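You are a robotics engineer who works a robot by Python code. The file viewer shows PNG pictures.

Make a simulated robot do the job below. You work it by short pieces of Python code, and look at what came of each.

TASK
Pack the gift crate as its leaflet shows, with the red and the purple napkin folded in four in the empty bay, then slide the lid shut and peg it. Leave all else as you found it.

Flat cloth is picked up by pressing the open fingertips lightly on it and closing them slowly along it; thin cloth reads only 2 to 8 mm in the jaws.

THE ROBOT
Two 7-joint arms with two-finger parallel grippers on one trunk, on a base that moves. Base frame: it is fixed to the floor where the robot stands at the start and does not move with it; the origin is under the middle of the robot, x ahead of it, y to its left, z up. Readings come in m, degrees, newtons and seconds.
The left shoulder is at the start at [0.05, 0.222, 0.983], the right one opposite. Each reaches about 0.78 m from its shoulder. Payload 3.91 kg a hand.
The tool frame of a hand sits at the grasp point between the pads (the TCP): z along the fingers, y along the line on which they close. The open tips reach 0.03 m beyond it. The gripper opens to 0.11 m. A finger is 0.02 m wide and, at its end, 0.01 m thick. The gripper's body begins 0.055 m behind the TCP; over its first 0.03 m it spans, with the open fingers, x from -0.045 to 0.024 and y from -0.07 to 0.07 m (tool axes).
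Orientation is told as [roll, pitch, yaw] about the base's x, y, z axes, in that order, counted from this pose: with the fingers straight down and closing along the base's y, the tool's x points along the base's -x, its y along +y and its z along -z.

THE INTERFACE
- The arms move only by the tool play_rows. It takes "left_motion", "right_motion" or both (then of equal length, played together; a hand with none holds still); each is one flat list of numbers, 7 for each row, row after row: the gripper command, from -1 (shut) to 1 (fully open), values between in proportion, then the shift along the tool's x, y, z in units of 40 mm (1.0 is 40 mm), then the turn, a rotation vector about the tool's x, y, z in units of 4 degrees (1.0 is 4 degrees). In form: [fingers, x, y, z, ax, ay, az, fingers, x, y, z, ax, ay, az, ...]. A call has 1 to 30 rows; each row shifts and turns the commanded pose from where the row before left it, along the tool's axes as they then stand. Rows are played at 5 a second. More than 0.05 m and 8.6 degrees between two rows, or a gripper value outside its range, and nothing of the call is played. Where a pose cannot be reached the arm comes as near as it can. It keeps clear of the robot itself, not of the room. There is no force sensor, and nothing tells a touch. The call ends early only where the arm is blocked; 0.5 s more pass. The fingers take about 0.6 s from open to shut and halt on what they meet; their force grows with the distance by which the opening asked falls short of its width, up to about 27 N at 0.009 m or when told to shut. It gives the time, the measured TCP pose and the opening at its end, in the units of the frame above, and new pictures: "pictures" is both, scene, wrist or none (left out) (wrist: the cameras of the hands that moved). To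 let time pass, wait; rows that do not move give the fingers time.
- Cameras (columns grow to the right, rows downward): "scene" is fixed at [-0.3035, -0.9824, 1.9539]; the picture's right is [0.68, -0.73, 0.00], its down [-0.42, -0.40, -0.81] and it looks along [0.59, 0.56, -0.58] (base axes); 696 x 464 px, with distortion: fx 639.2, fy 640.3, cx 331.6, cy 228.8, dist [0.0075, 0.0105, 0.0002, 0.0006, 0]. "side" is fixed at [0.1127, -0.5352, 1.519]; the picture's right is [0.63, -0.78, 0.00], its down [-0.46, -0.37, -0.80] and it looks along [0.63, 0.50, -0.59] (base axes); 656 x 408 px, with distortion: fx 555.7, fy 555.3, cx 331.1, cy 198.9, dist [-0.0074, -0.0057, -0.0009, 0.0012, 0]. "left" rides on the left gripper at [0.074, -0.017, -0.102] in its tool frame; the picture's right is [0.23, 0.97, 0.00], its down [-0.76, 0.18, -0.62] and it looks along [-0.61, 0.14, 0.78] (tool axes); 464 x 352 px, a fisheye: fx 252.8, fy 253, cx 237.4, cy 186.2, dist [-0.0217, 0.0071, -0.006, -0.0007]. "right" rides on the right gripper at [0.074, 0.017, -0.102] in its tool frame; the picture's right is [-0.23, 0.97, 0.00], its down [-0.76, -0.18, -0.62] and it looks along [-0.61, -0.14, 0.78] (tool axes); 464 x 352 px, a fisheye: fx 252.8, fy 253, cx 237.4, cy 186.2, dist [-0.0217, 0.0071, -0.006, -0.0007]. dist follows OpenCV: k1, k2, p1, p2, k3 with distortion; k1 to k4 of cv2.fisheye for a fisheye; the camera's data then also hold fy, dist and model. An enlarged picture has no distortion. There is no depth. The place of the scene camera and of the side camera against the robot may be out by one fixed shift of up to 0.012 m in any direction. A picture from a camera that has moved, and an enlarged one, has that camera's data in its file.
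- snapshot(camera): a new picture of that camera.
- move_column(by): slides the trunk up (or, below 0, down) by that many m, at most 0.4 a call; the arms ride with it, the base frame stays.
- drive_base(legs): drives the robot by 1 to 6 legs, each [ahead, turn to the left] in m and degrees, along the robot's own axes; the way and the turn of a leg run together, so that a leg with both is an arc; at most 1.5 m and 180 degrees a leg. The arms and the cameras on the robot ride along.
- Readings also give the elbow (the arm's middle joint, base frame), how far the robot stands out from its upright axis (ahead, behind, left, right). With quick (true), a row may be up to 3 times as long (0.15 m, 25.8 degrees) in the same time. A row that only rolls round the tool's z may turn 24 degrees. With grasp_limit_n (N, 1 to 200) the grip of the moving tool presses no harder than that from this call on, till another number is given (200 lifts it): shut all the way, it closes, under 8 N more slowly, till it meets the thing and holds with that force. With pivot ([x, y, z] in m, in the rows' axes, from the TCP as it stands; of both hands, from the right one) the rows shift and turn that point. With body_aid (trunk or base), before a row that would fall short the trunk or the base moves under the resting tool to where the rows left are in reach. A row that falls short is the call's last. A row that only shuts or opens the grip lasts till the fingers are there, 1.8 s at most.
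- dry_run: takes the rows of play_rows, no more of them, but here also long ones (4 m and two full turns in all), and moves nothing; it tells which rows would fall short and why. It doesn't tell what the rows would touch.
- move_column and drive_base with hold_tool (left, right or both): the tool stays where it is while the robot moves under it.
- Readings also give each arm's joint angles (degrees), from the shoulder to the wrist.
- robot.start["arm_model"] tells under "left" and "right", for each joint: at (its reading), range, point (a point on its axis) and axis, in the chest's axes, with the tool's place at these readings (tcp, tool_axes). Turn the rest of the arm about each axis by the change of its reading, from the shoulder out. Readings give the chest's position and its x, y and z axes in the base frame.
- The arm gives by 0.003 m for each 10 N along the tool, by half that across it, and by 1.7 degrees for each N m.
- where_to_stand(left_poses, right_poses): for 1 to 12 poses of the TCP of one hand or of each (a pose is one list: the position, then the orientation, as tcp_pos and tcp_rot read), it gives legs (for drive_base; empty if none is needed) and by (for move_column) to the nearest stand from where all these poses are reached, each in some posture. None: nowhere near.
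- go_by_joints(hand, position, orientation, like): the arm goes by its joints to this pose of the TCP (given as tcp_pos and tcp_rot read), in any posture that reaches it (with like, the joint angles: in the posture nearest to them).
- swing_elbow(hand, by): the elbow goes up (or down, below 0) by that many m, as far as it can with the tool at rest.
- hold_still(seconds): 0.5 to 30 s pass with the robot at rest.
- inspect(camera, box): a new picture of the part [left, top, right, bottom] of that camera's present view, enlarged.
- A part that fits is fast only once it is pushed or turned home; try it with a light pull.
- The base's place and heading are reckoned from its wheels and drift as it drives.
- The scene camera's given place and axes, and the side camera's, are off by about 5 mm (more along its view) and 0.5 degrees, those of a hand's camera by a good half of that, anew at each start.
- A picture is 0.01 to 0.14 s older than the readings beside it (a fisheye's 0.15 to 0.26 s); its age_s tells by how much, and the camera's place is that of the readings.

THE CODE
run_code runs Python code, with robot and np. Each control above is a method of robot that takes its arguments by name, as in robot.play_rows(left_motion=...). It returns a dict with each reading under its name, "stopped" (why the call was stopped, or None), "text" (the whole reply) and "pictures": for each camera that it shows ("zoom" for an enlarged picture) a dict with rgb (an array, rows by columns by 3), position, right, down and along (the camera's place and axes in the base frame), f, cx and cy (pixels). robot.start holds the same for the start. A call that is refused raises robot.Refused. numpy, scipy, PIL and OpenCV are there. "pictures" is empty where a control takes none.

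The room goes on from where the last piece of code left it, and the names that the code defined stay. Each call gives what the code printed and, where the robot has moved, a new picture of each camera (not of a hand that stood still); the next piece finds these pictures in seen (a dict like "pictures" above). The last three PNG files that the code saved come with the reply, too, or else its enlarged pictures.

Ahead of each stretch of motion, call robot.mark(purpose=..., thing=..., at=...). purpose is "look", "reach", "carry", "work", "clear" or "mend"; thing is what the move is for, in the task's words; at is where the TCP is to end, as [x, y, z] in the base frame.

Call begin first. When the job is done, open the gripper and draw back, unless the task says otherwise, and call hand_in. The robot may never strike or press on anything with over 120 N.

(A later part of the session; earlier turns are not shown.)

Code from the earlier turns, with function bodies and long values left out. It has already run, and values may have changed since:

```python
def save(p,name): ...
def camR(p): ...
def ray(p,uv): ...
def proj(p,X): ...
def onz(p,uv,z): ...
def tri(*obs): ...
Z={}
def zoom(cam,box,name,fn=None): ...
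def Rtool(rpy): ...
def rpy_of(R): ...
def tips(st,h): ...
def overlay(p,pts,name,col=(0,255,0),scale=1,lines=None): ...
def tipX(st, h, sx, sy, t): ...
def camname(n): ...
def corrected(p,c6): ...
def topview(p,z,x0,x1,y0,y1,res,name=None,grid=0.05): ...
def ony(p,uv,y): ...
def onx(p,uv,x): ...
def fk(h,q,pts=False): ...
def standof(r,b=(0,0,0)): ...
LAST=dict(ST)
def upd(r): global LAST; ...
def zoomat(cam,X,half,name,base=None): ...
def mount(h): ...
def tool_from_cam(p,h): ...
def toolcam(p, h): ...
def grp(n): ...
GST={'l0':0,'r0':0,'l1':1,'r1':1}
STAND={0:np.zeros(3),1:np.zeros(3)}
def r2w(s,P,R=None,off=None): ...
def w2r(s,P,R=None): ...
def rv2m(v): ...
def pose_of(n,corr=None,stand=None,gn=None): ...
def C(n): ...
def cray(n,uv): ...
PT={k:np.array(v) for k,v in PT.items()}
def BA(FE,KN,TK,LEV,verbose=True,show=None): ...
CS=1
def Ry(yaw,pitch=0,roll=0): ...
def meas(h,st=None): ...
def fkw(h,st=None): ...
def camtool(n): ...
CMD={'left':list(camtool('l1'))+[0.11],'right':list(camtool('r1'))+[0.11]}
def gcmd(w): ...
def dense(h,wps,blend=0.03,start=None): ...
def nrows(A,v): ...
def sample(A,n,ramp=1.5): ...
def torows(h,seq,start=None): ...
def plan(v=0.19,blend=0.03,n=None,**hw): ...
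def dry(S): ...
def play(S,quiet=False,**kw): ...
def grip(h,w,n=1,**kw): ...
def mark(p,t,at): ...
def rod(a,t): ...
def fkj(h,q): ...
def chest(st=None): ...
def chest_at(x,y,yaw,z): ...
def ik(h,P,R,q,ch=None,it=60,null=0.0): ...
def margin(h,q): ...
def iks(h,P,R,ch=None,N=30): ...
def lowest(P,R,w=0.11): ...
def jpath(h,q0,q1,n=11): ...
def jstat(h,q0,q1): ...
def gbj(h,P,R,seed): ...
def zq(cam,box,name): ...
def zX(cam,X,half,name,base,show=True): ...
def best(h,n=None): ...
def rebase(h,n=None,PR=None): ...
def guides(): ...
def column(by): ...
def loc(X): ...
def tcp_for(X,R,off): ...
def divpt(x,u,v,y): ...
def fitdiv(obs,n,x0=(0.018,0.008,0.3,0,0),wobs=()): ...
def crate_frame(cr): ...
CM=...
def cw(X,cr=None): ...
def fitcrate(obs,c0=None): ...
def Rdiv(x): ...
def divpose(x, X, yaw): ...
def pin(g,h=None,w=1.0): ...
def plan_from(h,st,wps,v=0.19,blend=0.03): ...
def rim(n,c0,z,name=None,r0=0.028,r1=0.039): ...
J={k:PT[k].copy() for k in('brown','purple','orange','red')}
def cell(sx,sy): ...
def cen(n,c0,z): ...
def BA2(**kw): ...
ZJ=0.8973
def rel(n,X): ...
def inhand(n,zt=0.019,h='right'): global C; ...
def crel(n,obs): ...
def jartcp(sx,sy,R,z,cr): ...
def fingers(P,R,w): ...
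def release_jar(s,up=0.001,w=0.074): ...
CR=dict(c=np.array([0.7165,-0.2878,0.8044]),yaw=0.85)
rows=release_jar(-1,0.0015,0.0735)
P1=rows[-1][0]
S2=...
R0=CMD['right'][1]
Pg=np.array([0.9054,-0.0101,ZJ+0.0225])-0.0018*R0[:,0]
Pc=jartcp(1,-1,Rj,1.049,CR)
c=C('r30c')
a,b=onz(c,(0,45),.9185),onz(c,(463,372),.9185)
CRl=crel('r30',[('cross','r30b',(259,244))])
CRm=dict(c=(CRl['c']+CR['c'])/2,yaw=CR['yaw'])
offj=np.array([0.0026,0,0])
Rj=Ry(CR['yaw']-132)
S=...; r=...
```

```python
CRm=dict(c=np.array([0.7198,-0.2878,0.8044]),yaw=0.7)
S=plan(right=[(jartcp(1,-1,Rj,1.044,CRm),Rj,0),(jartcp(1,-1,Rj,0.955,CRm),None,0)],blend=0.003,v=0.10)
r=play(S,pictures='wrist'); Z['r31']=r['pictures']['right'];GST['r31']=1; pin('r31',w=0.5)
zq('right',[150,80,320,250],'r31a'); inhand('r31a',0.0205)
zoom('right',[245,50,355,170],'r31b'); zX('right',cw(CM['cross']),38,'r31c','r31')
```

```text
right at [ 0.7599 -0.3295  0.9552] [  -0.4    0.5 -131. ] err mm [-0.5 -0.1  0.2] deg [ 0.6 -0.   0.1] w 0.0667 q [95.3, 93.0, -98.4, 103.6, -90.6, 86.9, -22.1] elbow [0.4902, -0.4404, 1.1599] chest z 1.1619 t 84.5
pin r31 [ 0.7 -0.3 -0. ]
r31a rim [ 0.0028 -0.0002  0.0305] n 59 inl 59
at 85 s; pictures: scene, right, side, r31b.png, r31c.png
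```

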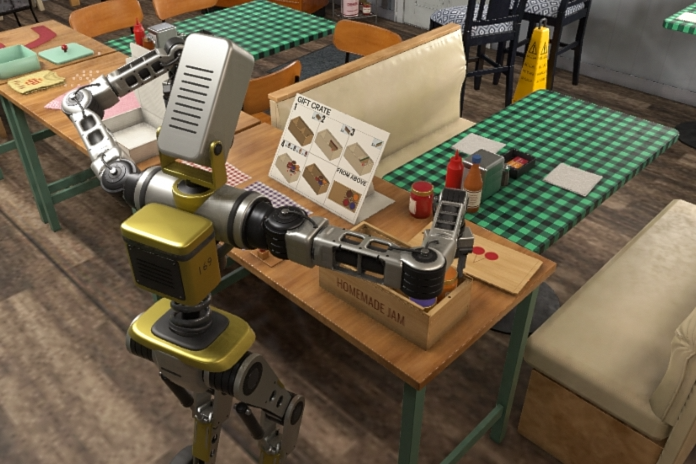

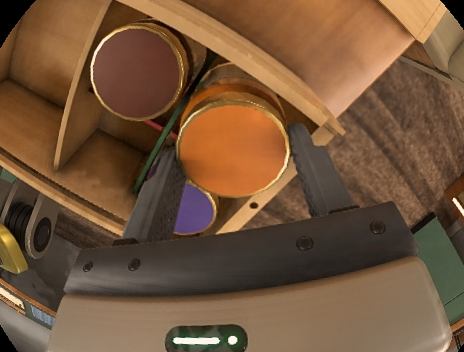

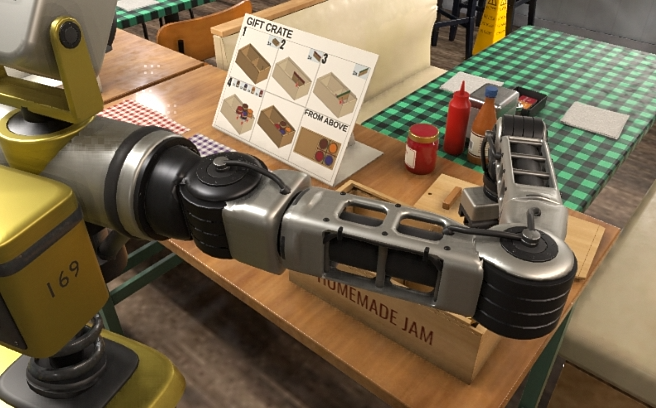

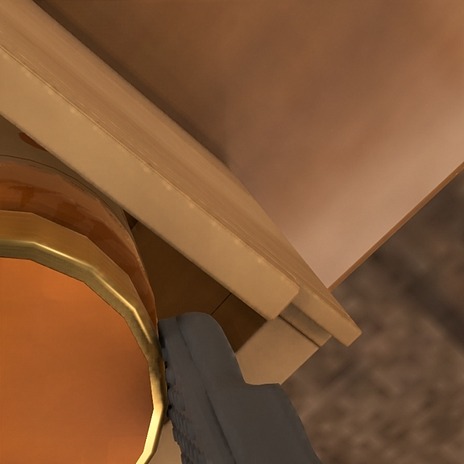

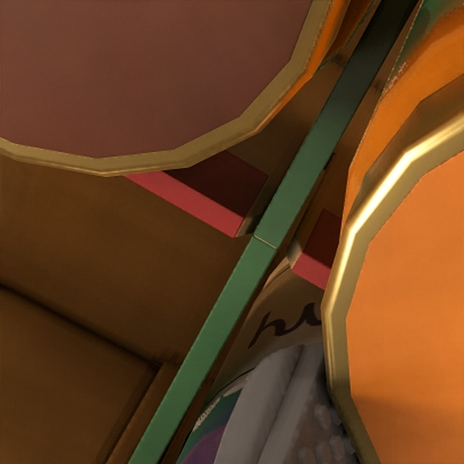

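```python
P,R=camtool('r31'); F=fingers(P,R,0.0667); print('fingers',F[:,:2]); print('jar',(P+R@offj)[:2])
c=C('r31b'); lip=onz(c,(270,322),.9185); ew=onz(c,(236,354),.908); print('lip end',lip,onz(c,(0,115),.9185),'endwall in',ew,'cross',onz(C('r31c'),(265,242),.8764))
cx=lip[0]-F[2:,0].max(); cy=F[2:,1].min()-ew[1]; print('room',cx,cy)
if min(cx,cy)>0.001:
    P0=CMD['right'][0].copy(); d=np.array([-np.clip(0.0035-cx,0,0.002),np.clip(0.003-cy,0,0.002),0]); Pe=P0+d; Pe[2]=0.9255
    S=plan(right=[(P0+d-[0,0,0.003],None,0),(Pe,None,0)],blend=0.002,v=0.05)
    r=play(S,pictures='wrist'); Z['r32']=r['pictures']['right'];GST['r32']=1
    zoom('right',[150,80,320,250],'r32a'); inhand('r32a',0.0205)
b=LAST['robot x, y, heading']
for ps in ([[1.096,-0.014,0.92,0,0,-90]],[[1.096,-0.014,0.92,0,0,-90],[1.09,-0.02,1.06,0,0,-90],[0.677,-0.247,0.925,0,0,-133],[0.677,-0.247,1.06,0,0,-133]],[[1.096,-0.014,0.92,0,0,-90],[1.09,-0.02,1.06,0,0,-90]]):
    r=robot.where_to_stand(right_poses=ps); print(r['text'],standof(r,b))
```

```text
fingers [[ 0.721  -0.3087]
 [ 0.7342 -0.2936]
 [ 0.7849 -0.3643]
 [ 0.798  -0.3492]]
jar [ 0.7614 -0.3272]
lip end [ 0.8027 -0.3643  0.9185] [ 0.8017 -0.3011  0.9185] endwall in [ 0.7919 -0.3698  0.908 ] cross [ 0.7194 -0.2881  0.8764]
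room 0.004608510787535436 0.005494233368316448
right at [ 0.7604 -0.3288  0.9274] [  -0.2    0.  -131. ] err mm [-0.   0.6  1.9] deg [0.1 0.2 0.1] w 0.0667 q [91.9, 92.3, -100.7, 102.8, -91.7, 81.6, -22.0] elbow [0.4977, -0.4414, 1.1597] chest z 1.162 t 85.8
r32a rim [ 0.0027 -0.0002  0.0305] n 56 inl 56
legs: [[0.0, 45.0], [0.1061, 0.0], [0.0, -15.0]]
by: 0.0 (np.float64(0.349), np.float64(0.133), 46.2, 0.0)
legs: [[0.0, 45.0], [0.1061, 0.0], [0.0, -15.0]]
by: 0.0 (np.float64(0.349), np.float64(0.133), 46.2, 0.0)
legs: [[0.0, 45.0], [0.1061, 0.0], [0.0, -15.0]]
by: 0.0 (np.float64(0.349), np.float64(0.133), 46.2, 0.0)
at 86 s; pictures: scene, right, side, r32a.png
```

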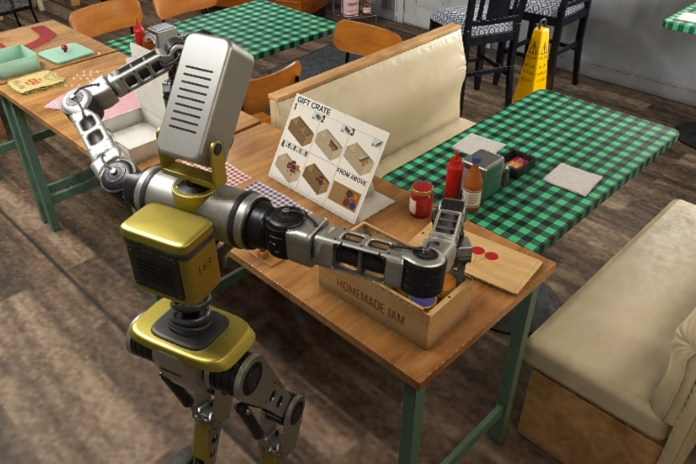

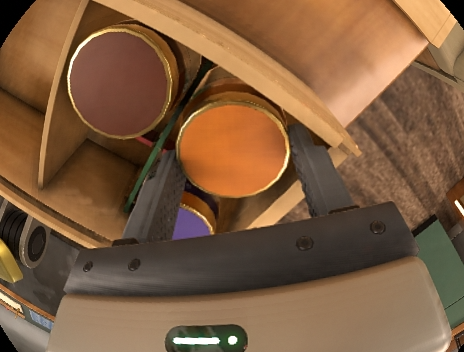

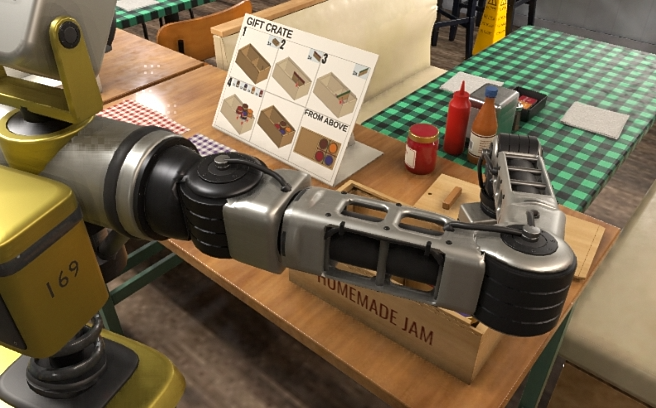

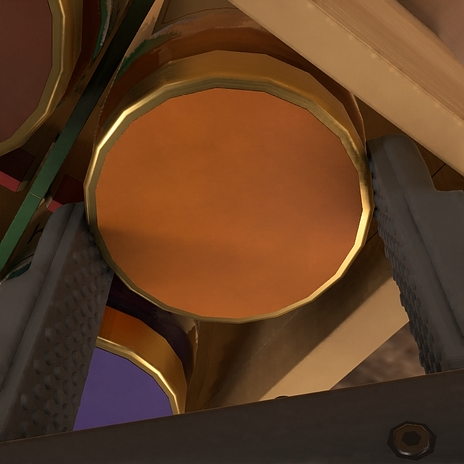

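```python
Z['sc_k']=seen['scene']
K,e=tri((C('sc_k'),(296,411)),(C('r30'),(70,213)),(C('r31'),(42,235))); cp,cR=chest(); print(K,e,'rel',cR.T@(K-cp*[1,1,0]))
def virt(P,R,stand):
    cp,cR=chest(); vp,vR=chest_at(stand[0],stand[1],stand[2],cp[2]); T=cR@vR.T
    return T@(np.array(P)-vp)+cp,T@R
def unvirt(P,R,stand):
    cp,cR=chest(); vp,vR=chest_at(stand[0],stand[1],stand[2],cp[2]); T=vR@cR.T
    return T@(np.array(P)-cp)+vp,T@R
J['red']=np.array([1.0955,-0.0135,ZJ])
P0,R0,_=CMD['right']
for stand in ((0.349,0.133,46),(0.365,0.10,41),(0.375,0.13,35),(0.37,0.17,36)):
    Pg=J['red']+[0,0,0.0225]; Pc=cw([-0.042,0.040,0.1205]); 
    wp=[(P0+[0,0,0.11],R0,.09)]+[virt(P,R,stand)+(0.09,) for P,R in((Pg+[0,0,0.09],Ry(-90)),(Pg,Ry(-90)),(Pg+[-0.02,0,0.145],Ry(-90)),(Pc+[0,0,.14],Ry(-133)),(Pc,Ry(-133)),(Pc+[0,0,.1],Ry(-133)))]
    print(stand,'hand after drive',unvirt(P0+[0,0,0.11],R0,stand)[0]); dry(plan(right=wp,blend=0.02,v=0.22))
```

```text
[ 0.3148 -0.175   0.7814] [0.0808, 0.0416, 0.0393] rel [-0.0449 -0.2143  0.7814]
(0.349, 0.133, 46) hand after drive [0.9352 0.0395 1.0354]
rows 30 | right hand would fall short: row 22, 23, 24, 25, 26, 27 (row 22: joint 2, 6 at its end (1 is at the shoulder); short by 0.024 m and 2.0 degrees; another posture of the arm reaches the last pose; with body_aid the robot looks for a place from which the rows are in reach)
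(0.365, 0.1, 41) hand after drive [ 0.9408 -0.0442  1.0354]
rows 29 | right hand would fall short: row 22, 23, 24, 25, 26 (row 22: joint 2, 6 at its end (1 is at the shoulder); short by 0.022 m and 2.0 degrees; another posture of the arm reaches the last pose; with body_aid the robot looks for a place from which the rows are in reach)
(0.375, 0.13, 35) hand after drive [ 0.9326 -0.0736  1.0354]
rows 30 | right hand would fall short: row 24, 25, 26, 27 (row 24: joint 2, 6 at its end (1 is at the shoulder); short by 0.034 m and 3.0 degrees; another posture of the arm reaches the last pose; with body_aid the robot looks for a place from which the rows are in reach)
(0.37, 0.17, 36) hand after drive [ 0.9311 -0.0239  1.0354]
rows 30 | right hand would fall short: row 23, 24, 25, 26, 27 (row 23: joint 2, 6 at its end (1 is at the shoulder); short by 0.015 m and 1.0 degrees; another posture of the arm reaches the last pose; with body_aid the robot looks for a place from which the rows are in reach)
at 86 s; pictures: scene, side
```

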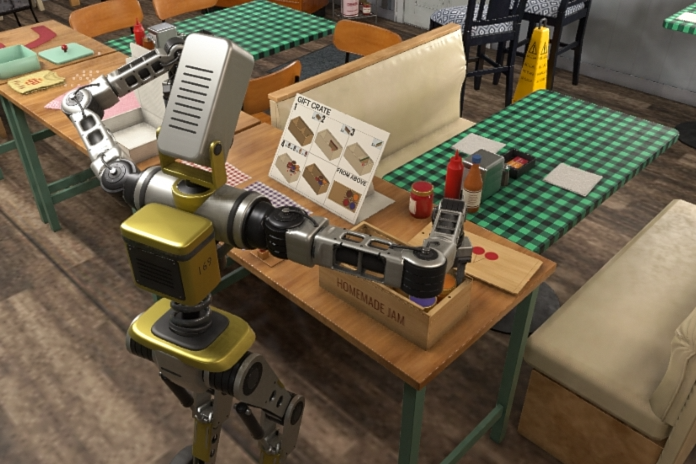

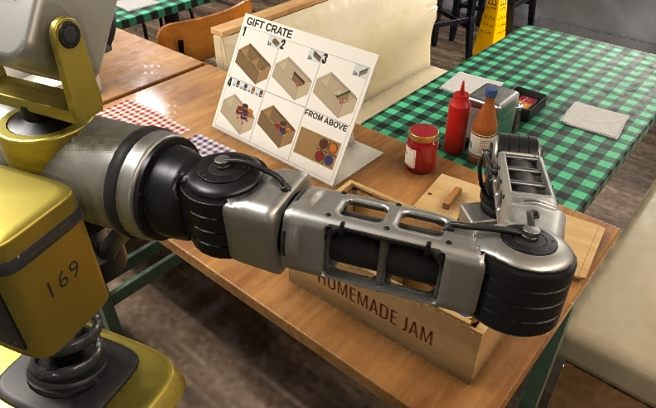

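```python
rows=release_jar(1,0.001,0.0735); P1=rows[-1][0]
S2=plan_from('right',rows[-1],[(P1+[0,0,0.07],None,None),(P1+[0,0.01,0.115],Ry(-105),0.095)],blend=0.02)
print('ketchup tip',tri((C('sc_leaf'),(625,193)),(C('sd_leaf'),(632,174))),'cap',tri((C('sc_leaf'),(683,215)),(C('sd_0'),(490,90))))
st2=(0.357,0.076,47); st3=(0.357,0.076,12)
Pg=J['red']+[0,0,0.0225]; Pc=cw([-0.042,0.040,0.1205])
wp=[virt(P,R,st2)+(0.09,) for P,R in((Pg+[-0.02,0,0.08],Ry(-20)),(Pg,Ry(-20)),(Pg+[-0.02,0,0.145],Ry(-20)))]+[virt(P,R,st3)+(0.09,) for P,R in((Pc+[0,0,.14],Ry(-133)),(Pc,Ry(-133)),(Pc+[0,0,.1],Ry(-133)))]
r=dry({'right':rows+S2+plan_from('right',S2[-1],wp,v=0.24,blend=0.02)})
print('after turn back',unvirt(*virt(Pg+[-0.02,0,0.145],Ry(-20),st2),st3)[0])
if 'every row' in r['text']:
    mark('clear','orange jar',S2[-1][0]); r=play({'right':rows})
    if r['right_grip_width']>0.071:
        r=play({'right':S2},pictures='wrist'); Z['r33']=r['pictures']['right'];GST['r33']=1; pin('r33',w=0.5)
```

```text
ketchup tip (array([1.2953, 0.0035, 0.94  ]), [0.0004, 0.0004]) cap (array([ 1.31  , -0.0619,  0.9307]), [0.0011, 0.0011])
rows 35 | every row is in reach
after turn back [ 0.8943 -0.4095  1.0648]
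right at [ 0.7585 -0.3275  0.9252] [  -0.2   -0.1 -131. ] err mm [-0.3  0.5 -1.3] deg [0.1 0.2 0.1] w 0.0737 q [91.9, 92.4, -100.6, 103.3, -91.8, 81.6, -21.6] elbow [0.4967, -0.4426, 1.1587] chest z 1.1619 t 86.7
right at [ 0.7585 -0.3177  1.0403] [   0.     0.5 -104.9] err mm [-0.2  0.3 -1.2] deg [ 0.5 -0.1  0.1] w 0.0944 q [99.0, 91.2, -85.9, 104.0, -86.7, 102.4, -45.7] elbow [0.4974, -0.443, 1.1697] chest z 1.1619 t 88.9
pin r33 [ 0.3 -0.3 -0. ]
at 89 s; pictures: scene, right, side
```

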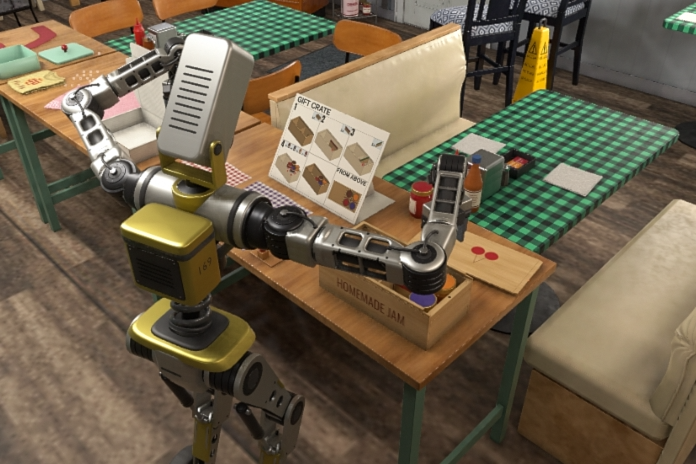

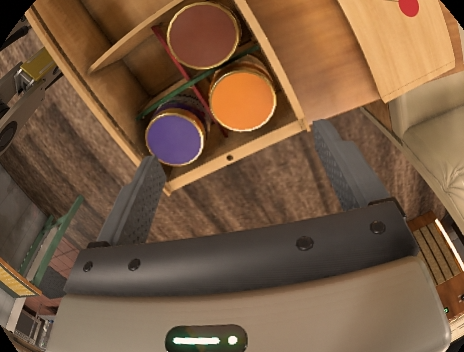

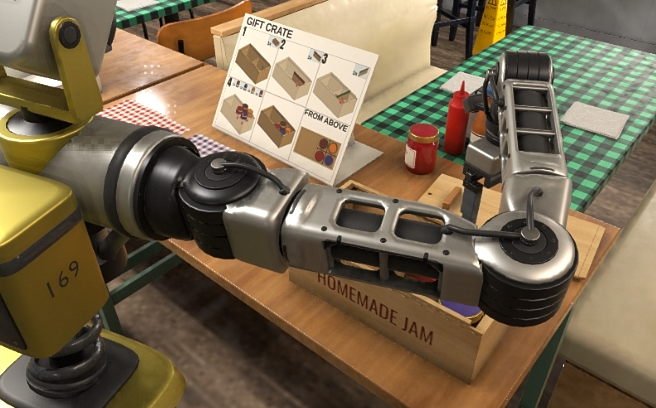

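```python
zq('right',[270,90,340,160],'r33a'); zq('right',[135,140,205,210],'r33b'); zq('right',[195,125,265,195],'r33c')
def drive(legs,**kw):
    global CS
    c0=chest(); rl={h:(c0[1].T@(CMD[h][0]-c0[0]),c0[1].T@CMD[h][1]) for h in CMD}
    r=upd(robot.drive_base(legs=legs,**kw)); STAND[CS+1]=STAND[CS].copy(); CS+=1; c1=chest()
    for h in CMD:
        Pn,Rn=c1[1]@rl[h][0]+c1[0],c1[1]@rl[h][1]; Pm,Rm=meas(h); Pf,_=fkw(h)
        CMD[h][0]=(Pn+Pm+Pf)/3; CMD[h][1]=Rn; print(h,Pn,Pm,np.round(rpy_of(Rn),2),np.round(rpy_of(Rm),2))
    print('stand',CS,r['stopped'],r['robot x, y, heading'],r['chest position'],r['stands out'],r['time_s']); return r
mark('reach','red jar',Pg)
r=drive([[0.07,31]])
S=plan(right=[(Pg+[-0.05,-0.005,0.085],Ry(-20),0.095),(Pg+[0,0,0.04],None,None)],blend=0.03)
r=dry(S)
```

```text
left [0.4099 0.5919 1.161 ] [0.4105 0.5954 1.1593] [-0.01  0.01 45.85] [ 0.1   0.   46.07]
right [ 0.9348 -0.0039  1.0426] [ 0.9348 -0.0043  1.0409] [ -0.    -0.01 -75.15] [ -0.2    0.3  -75.13]
stand 2 None [0.3548, 0.0805, 46.1] [0.3547, 0.0802, 1.163] [0.458, 0.293, 0.536, 0.573] 91.1
rows 11 | every row is in reach
at 91 s; pictures: scene, right, left, side, 329_zoom.png, 330_zoom.png, 331_zoom.png
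```

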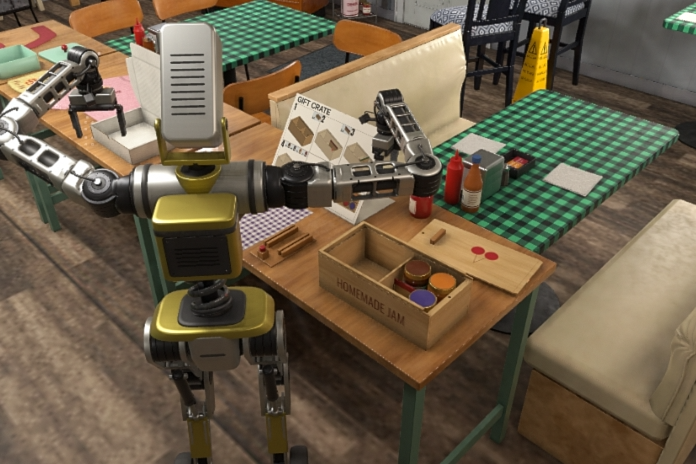

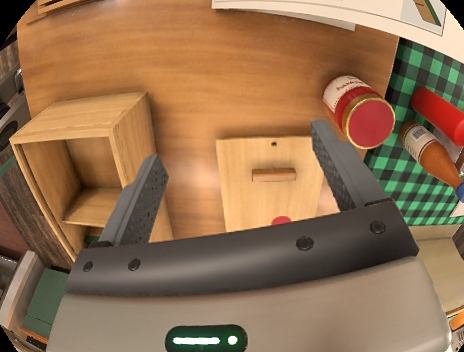

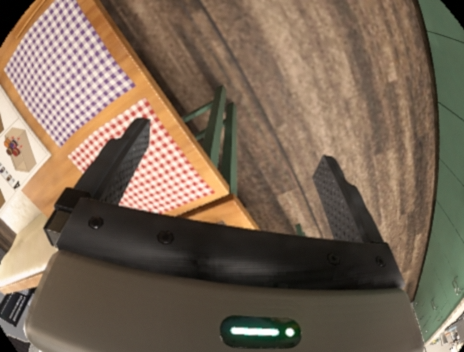

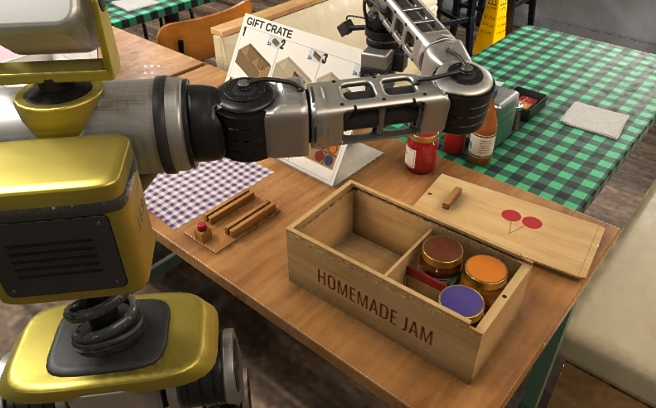

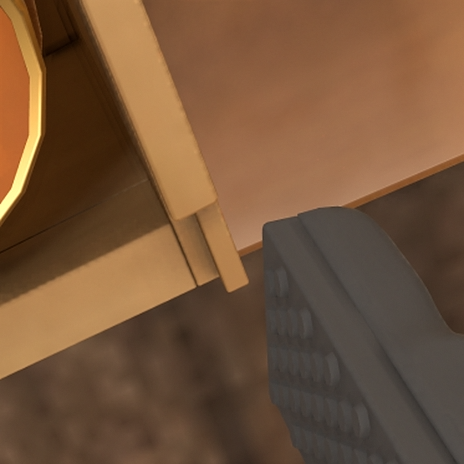

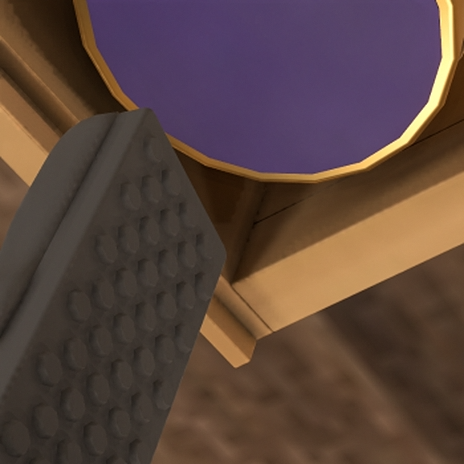

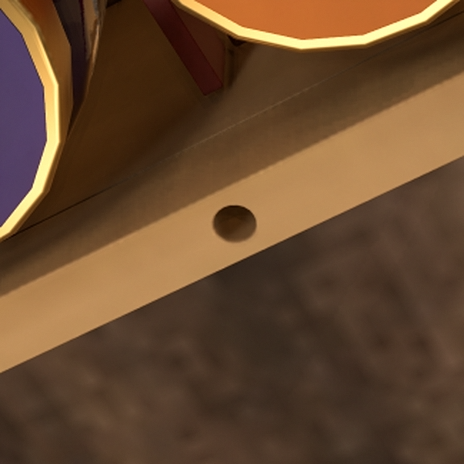

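```python
Z['r34']=seen['right'];GST['r34']=2; Z['l34']=seen['left']; GST['l34']=2
zoom('right',[205,120,325,240],'r34a'); zq('right',[325,75,405,155],'r34b'); print(rim('r34b',J['red'],ZJ))
zoom('side',[410,160,615,290],'sd_lid'); zoom('side',[175,190,265,255],'sd_peg')
r=play(S,pictures='wrist'); Z['r35']=r['pictures']['right'];GST['r35']=2; pin('r35',w=0.5)
zX('right',J['red'],70,'r35a','r35',False); X,rad=rim('r35a',J['red'],ZJ); print(rel('r35',X))
```

```text
r34b rim [ 1.094  -0.0253  0.031 ] n 72 inl 72
(array([ 1.094 , -0.0253,  0.8973]), np.float64(0.031040405805434726))
right at [ 1.097  -0.0124  0.957 ] [  0.1   0.6 -19.9] err mm [ 1.5  1.1 -2.8] deg [0.3 0.5 0.1] w 0.0944 q [86.7, 67.9, -88.0, 49.9, -89.8, 88.8, -132.0] elbow [0.8319, -0.1355, 1.1562] chest z 1.163 t 93.7
pin r35 [-0.9 -0.1  0.4]
r35a rim [ 1.0976 -0.0257  0.0306] n 72 inl 72
[ 1.0967 -0.0258  0.8977]
at 94 s; pictures: scene, right, side, r34a.png, sd_lid.png, sd_peg.png
```

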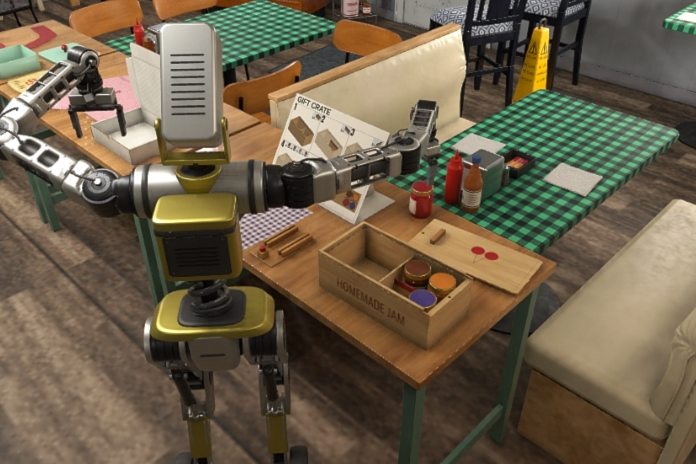

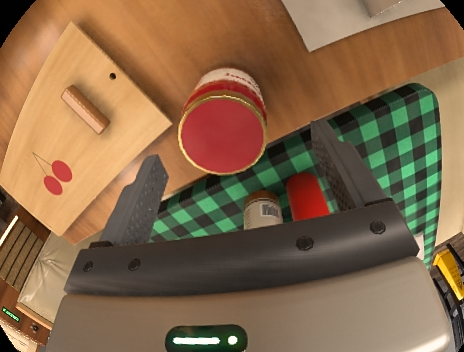

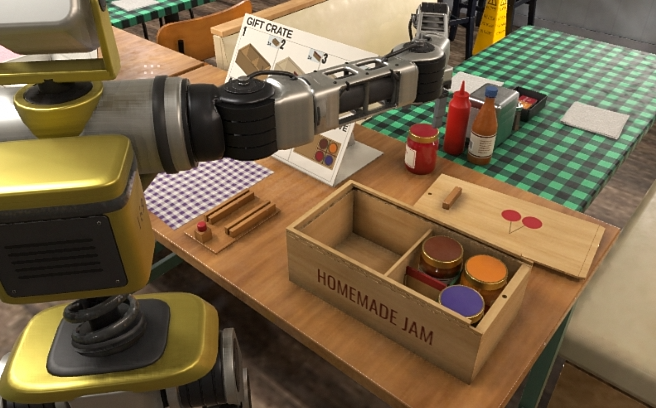

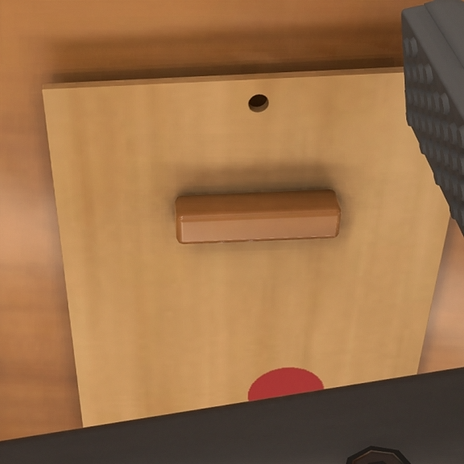

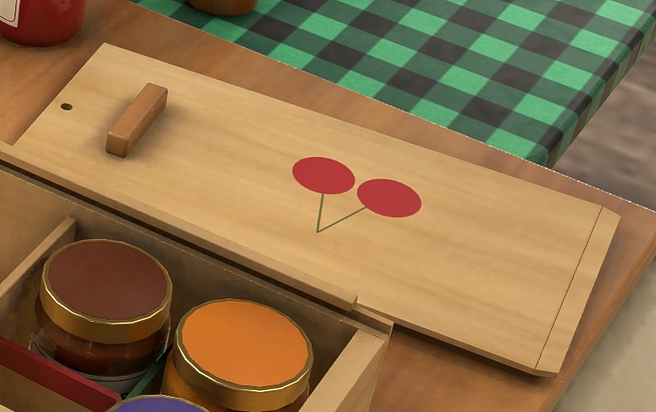

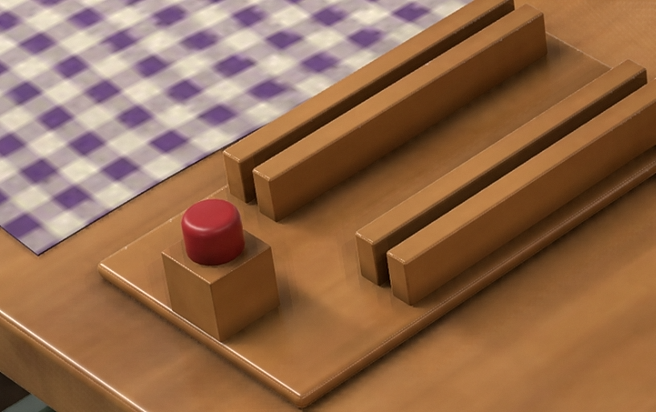

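```python
R0=CMD['right'][1]
Pg=np.array([1.0967,-0.0258,ZJ+0.0228])
mark('reach','red jar',Pg)
S=plan(right=[(Pg+[0,0,0.022],None,0.09),(Pg,None,0.085)],v=0.09,blend=0.006)
S['right']+=[(Pg,R0,0.0)]
r=play(S,pictures='none')
Pc=cw([-0.042,0.040,0.1205])
# lift and draw in, so that the turn of the base brings the jar near its cell
Pl=np.array([0.90,0.0,1.065])
S=plan(right=[(Pg+[0,0,0.10],None,0),(Pl+[0.05,0,0],Ry(-70),0),(Pl,Ry(-90),0)],blend=0.03,v=0.17)
r=dry(S)
if 'every row' in r['text'] and 0.064<LAST['right_grip_width']<0.07:
    mark('carry','red jar',Pc)
    r=play(S,pictures='wrist'); Z['r36']=r['pictures']['right'];GST['r36']=2
    zq('right',[150,80,320,250],'r36a'); inhand('r36a',0.021)
    r=drive([[0,-33]])
```

```text
right at [ 1.0969 -0.0261  0.9201] [  0.4   0.4 -20. ] err mm [ 0.2 -0.3  0. ] deg [ 0.5  0.2 -0. ] w 0.0673 q [81.1, 68.5, -88.2, 48.7, -87.6, 83.0, -134.0] elbow [0.8301, -0.1356, 1.1455] chest z 1.163 t 95.7
rows 15 | every row is in reach
right at [ 0.9011 -0.0004  1.0677] [ -0.3   0.1 -89.8] err mm [ 1.1 -0.4  2.7] deg [0.1 0.3 0.2] w 0.0673 q [101.5, 92.2, -82.3, 110.8, -83.2, 108.0, -24.5] elbow [0.7672, -0.2409, 1.1703] chest z 1.1625 t 99.1
r36a rim [ 0.0035 -0.0004  0.031 ] n 62 inl 62
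left [0.6816 0.4826 1.1596] [0.6825 0.4826 1.1579] [-0.02  0.02 12.97] [ 0.    0.   13.17]
right [ 0.77   -0.2827  1.065 ] [ 0.7714 -0.2818  1.0673] [   0.     -0.02 -122.88] [  -0.2     0.1  -122.83]
stand 3 None [0.3534, 0.0801, 13.1] [0.3546, 0.0789, 1.1625] [0.458, 0.293, 0.536, 0.577] 101.2
at 101 s; pictures: scene, right, left, side, 345_zoom.png
```

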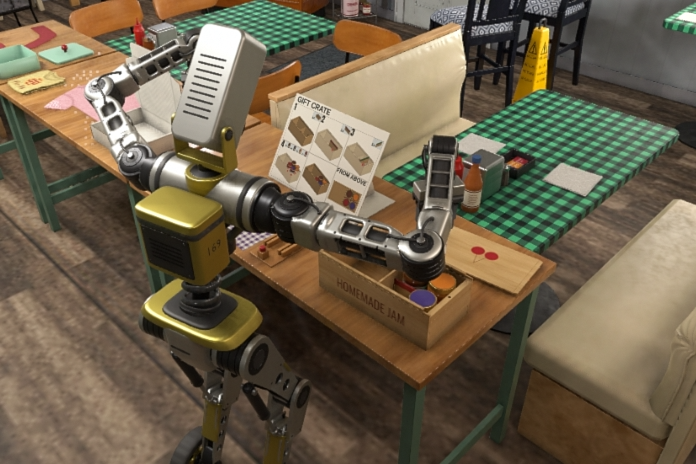

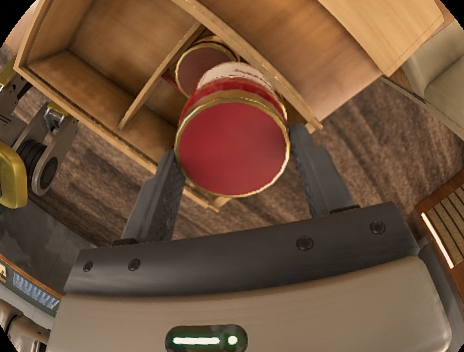

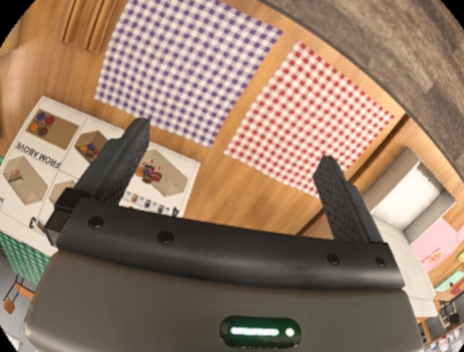

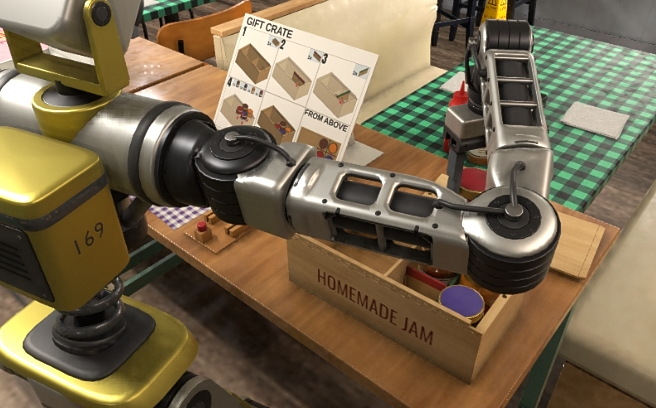

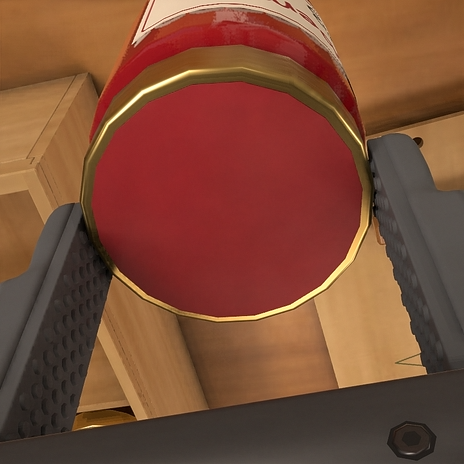

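```python
Z['r37']=seen['right'];GST['r37']=3; Z['l37']=seen['left']; GST['l37']=3; pin('r37',w=0.5)
zoom('right',[95,85,175,165],'r37a'); zoom('right',[270,80,340,150],'r37b'); zoom('right',[150,0,250,100],'r37c')
```

```text
pin r37 [ 0.1 -0.8 -1.1]
at 101 s; pictures: r37a.png, r37b.png, r37c.png
```

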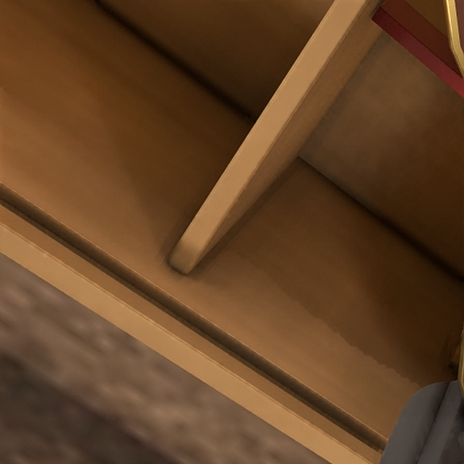

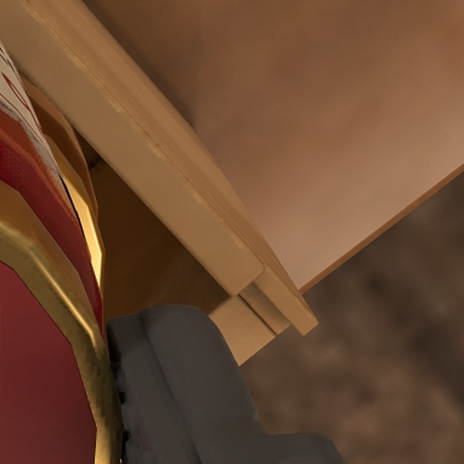

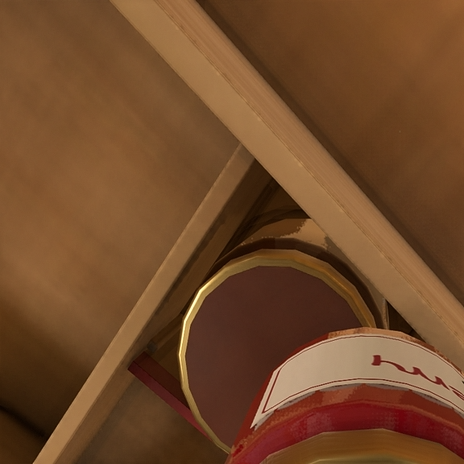

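```python
CM['midN_in']=np.array([-0.0830,0.0790,0.0936]); CM['lipF']=np.array([0.0828,-0.0772,0.1141]); CM['redM']=np.array([-0.002,0.0790,0.072])
c=C('r37c'); a,b=onz(c,(112,0),.9185),onz(C('r37b'),(235,296),.9185); print('far lip',a,b,np.degrees(np.arctan2(-(a-b)[0],(a-b)[1])))
CR3=fitcrate([('midN_in','r37a',(186,274)),('lipF','r37b',(235,296)),('redM','r37a',(372,18))])
CR=dict(c=rel('r37',CR3['c'])*[1,1,0]+[0,0,0.8044],yaw=CR3['yaw']); print(CR)
offj=np.array([0.004,0,0]); Rj=Ry(CR['yaw']-138)
Pc=jartcp(-1,1,Rj,1.049,CR)
S=plan(right=[(Pc+[0,0,0.012],Rj,0),(Pc,None,0)],blend=0.012,v=0.14)
r=dry({'right':S['right']+plan_from('right',S['right'][-1],[(Pc-[0,0,0.125],None,0)])})
if 'every row' in r['text']:
    mark('carry','red jar',Pc*[1,1,0]+[0,0,0.926])
    r=play(S,pictures='wrist'); Z['r38']=r['pictures']['right'];GST['r38']=3; pin('r38',w=0.5)
    zq('right',[150,80,320,250],'r38a'); inhand('r38a',0.020)
    zX('right',cw(CM['cross']),38,'r38b','r38'); zX('right',cw([-0.04,0.08,0.09]),50,'r38c','r38')
```

```text
far lip [ 0.8025 -0.1625  0.9185] [ 0.8044 -0.3617  0.9185] 0.5633849853000154
crate [ 0.7197 -0.2857  0.7014] [-1.2  0.9  0.8 -0.6  0.3 -0.3]
{'c': array([ 0.7198, -0.2865,  0.8044]), 'yaw': np.float64(0.7013508161849484)}
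rows 11 | every row is in reach
right at [ 0.6751 -0.2503  1.0508] [  -0.1    0.4 -137. ] err mm [ 0.6 -0.8  1.8] deg [ 0.3 -0.2  0.3] w 0.0673 q [100.4, 106.0, -79.5, 134.4, -77.4, 106.3, 0.1] elbow [0.4555, -0.4256, 1.1543] chest z 1.1625 t 103.5
pin r38 [-0.   0.2 -0.8]
r38a rim [ 0.0039 -0.0003  0.0308] n 59 inl 59
at 103 s; pictures: scene, right, side, r38b.png, r38c.png
```

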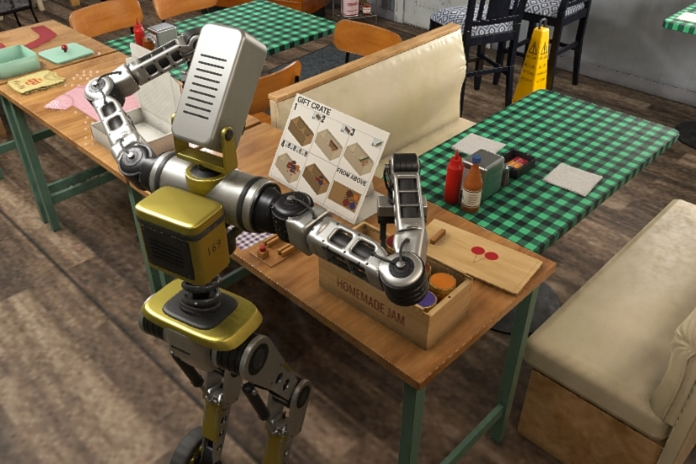

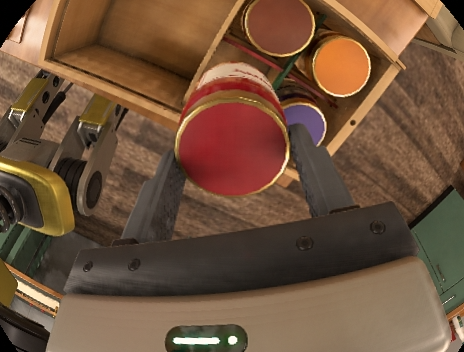

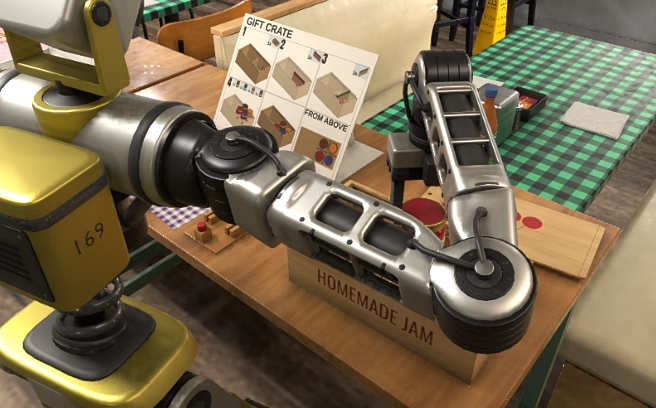

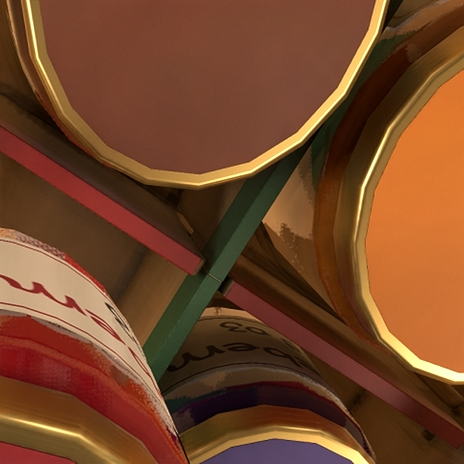

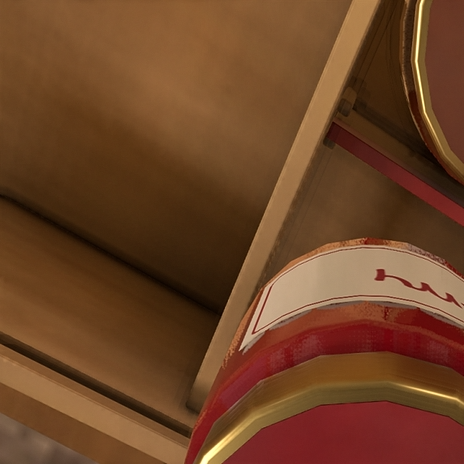

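```python
CRl=crel('r38',[('cross','r38b',(214,277))]); print(onz(C('r38b'),(214,277),.8764), onz(C('r38c'),(381,0),.898),onz(C('r38c'),(250,305),.898))
CRm=dict(c=(CRl['c']*2+CR['c'])/3,yaw=CR['yaw']); Rj=Ry(CR['yaw']-140)
if np.linalg.norm(CRl['c']-CR['c'])<0.005:
    S=plan(right=[(jartcp(-1,1,Rj,1.044,CRm),Rj,0),(jartcp(-1,1,Rj,0.955,CRm),None,0)],blend=0.003,v=0.10)
    r=play(S,pictures='wrist'); Z['r39']=r['pictures']['right'];GST['r39']=3; pin('r39',w=0.5)
    zq('right',[150,80,320,250],'r39a'); inhand('r39a',0.020)
    zoom('right',[110,80,220,190],'r39b'); zX('right',cw(CM['cross']),38,'r39c','r39')
```

```text
crate centre [ 0.718  -0.2881  0.8044] was [ 0.7198 -0.2865  0.8044]
[ 0.7181 -0.2883  0.8764] [ 0.748  -0.2092  0.898 ] [ 0.6709 -0.2096  0.898 ]
right at [ 0.6733 -0.2493  0.957 ] [   0.1    0.  -139.4] err mm [0.  1.2 2. ] deg [-0.1 -0.1 -0.1] w 0.0673 q [91.6, 109.1, -94.8, 137.2, -92.9, 88.2, 0.7] elbow [0.4421, -0.4239, 1.1563] chest z 1.1599 t 105.1
pin r39 [-0.4 -0.1 -0.9]
r39a rim [ 0.0039 -0.0003  0.0308] n 60 inl 60
at 105 s; pictures: scene, right, side, r39b.png, r39c.png
```

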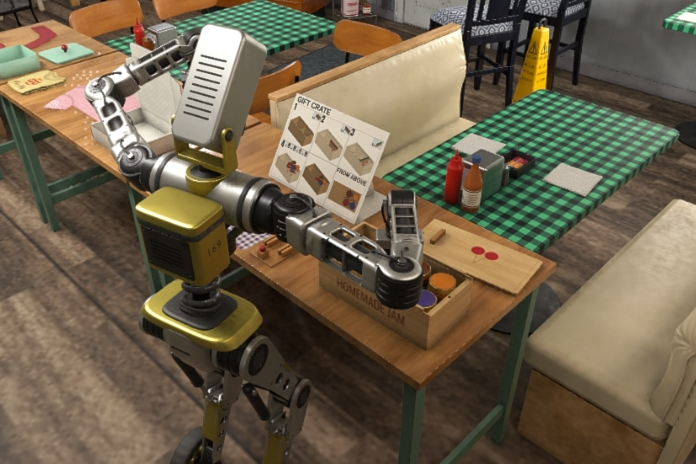

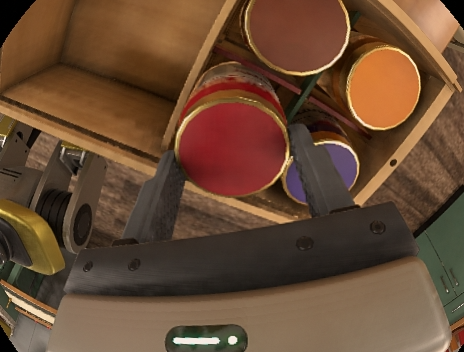

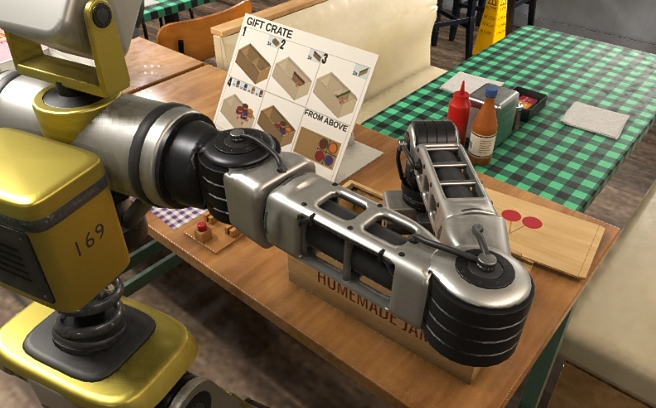

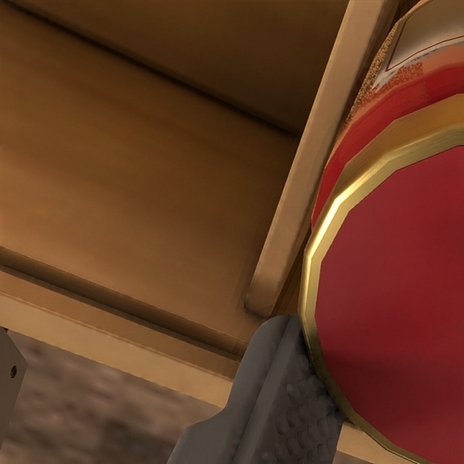

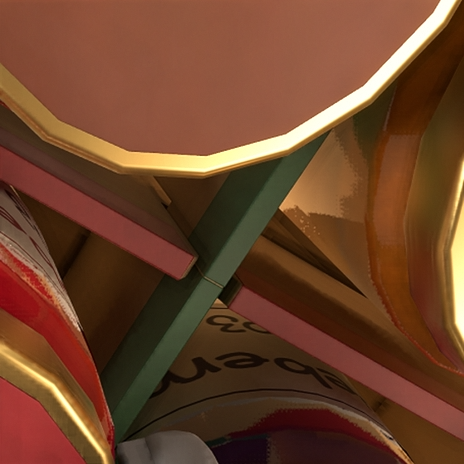

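```python
P,R=camtool('r39'); F=fingers(P,R,0.0673); print('fingers',F[:,:2]); print('jar',(P+R@offj)[:2])
c=C('r39b'); mw=onz(c,(268,318),.898); lip=onz(c,(232,379),.9185); print('midwall corner',mw,onz(c,(384,0),.898),'lip',lip,'cross',onz(C('r39c'),(213,282),.8764))
cx=F[:2,0].min()-max(lip[0],mw[0]); cy=mw[1]-F[:2,1].max(); print('room',cx,cy)
if min(cx,cy)>0.0005:
    P0=CMD['right'][0].copy(); d=np.array([np.clip(0.0035-cx,0,0.0025),-np.clip(0.003-cy,0,0.002),0]); Pe=P0+d; Pe[2]=0.9245
    S=plan(right=[(P0+d-[0,0,0.003],None,0),(Pe,None,0)],blend=0.002,v=0.05)
    r=play(S,pictures='wrist'); Z['r40']=r['pictures']['right'];GST['r40']=3
    zoom('right',[150,80,320,250],'r40a'); inhand('r40a',0.020)
```

```text
fingers [[ 0.6383 -0.2245]
 [ 0.6535 -0.2115]
 [ 0.6938 -0.2893]
 [ 0.709  -0.2763]]
jar [ 0.6767 -0.2478]
midwall corner [ 0.636  -0.2113  0.898 ] [ 0.704  -0.2105  0.898 ] lip [ 0.6333 -0.2096  0.9185] cross [ 0.7173 -0.2884  0.8764]
room 0.002368863642233987 0.00024223342721224617
at 105 s; pictures: none, as the robot has not moved
```

```python
P0=CMD['right'][0].copy(); d=np.array([0.0013,-0.0016,0]); Pe=P0+d; Pe[2]=0.9245
S=plan(right=[(P0+d-[0,0,0.003],Ry(CR['yaw']-138),0),(Pe,None,0)],blend=0.002,v=0.05)
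r=play(S,pictures='wrist'); Z['r40']=r['pictures']['right'];GST['r40']=3
zoom('right',[150,80,320,250],'r40a'); inhand('r40a',0.020)
```

```text
right at [ 0.6745 -0.2515  0.9251] [   0.     0.3 -137.5] err mm [-0.1  0.6  0.6] deg [ 0.2 -0.2 -0.2] w 0.0673 q [88.0, 108.7, -99.4, 136.0, -97.7, 81.4, -1.5] elbow [0.4421, -0.4235, 1.1593] chest z 1.16 t 106.6
r40a rim [ 0.0039 -0.0003  0.0308] n 59 inl 59
at 107 s; pictures: scene, right, side, r40a.png
```

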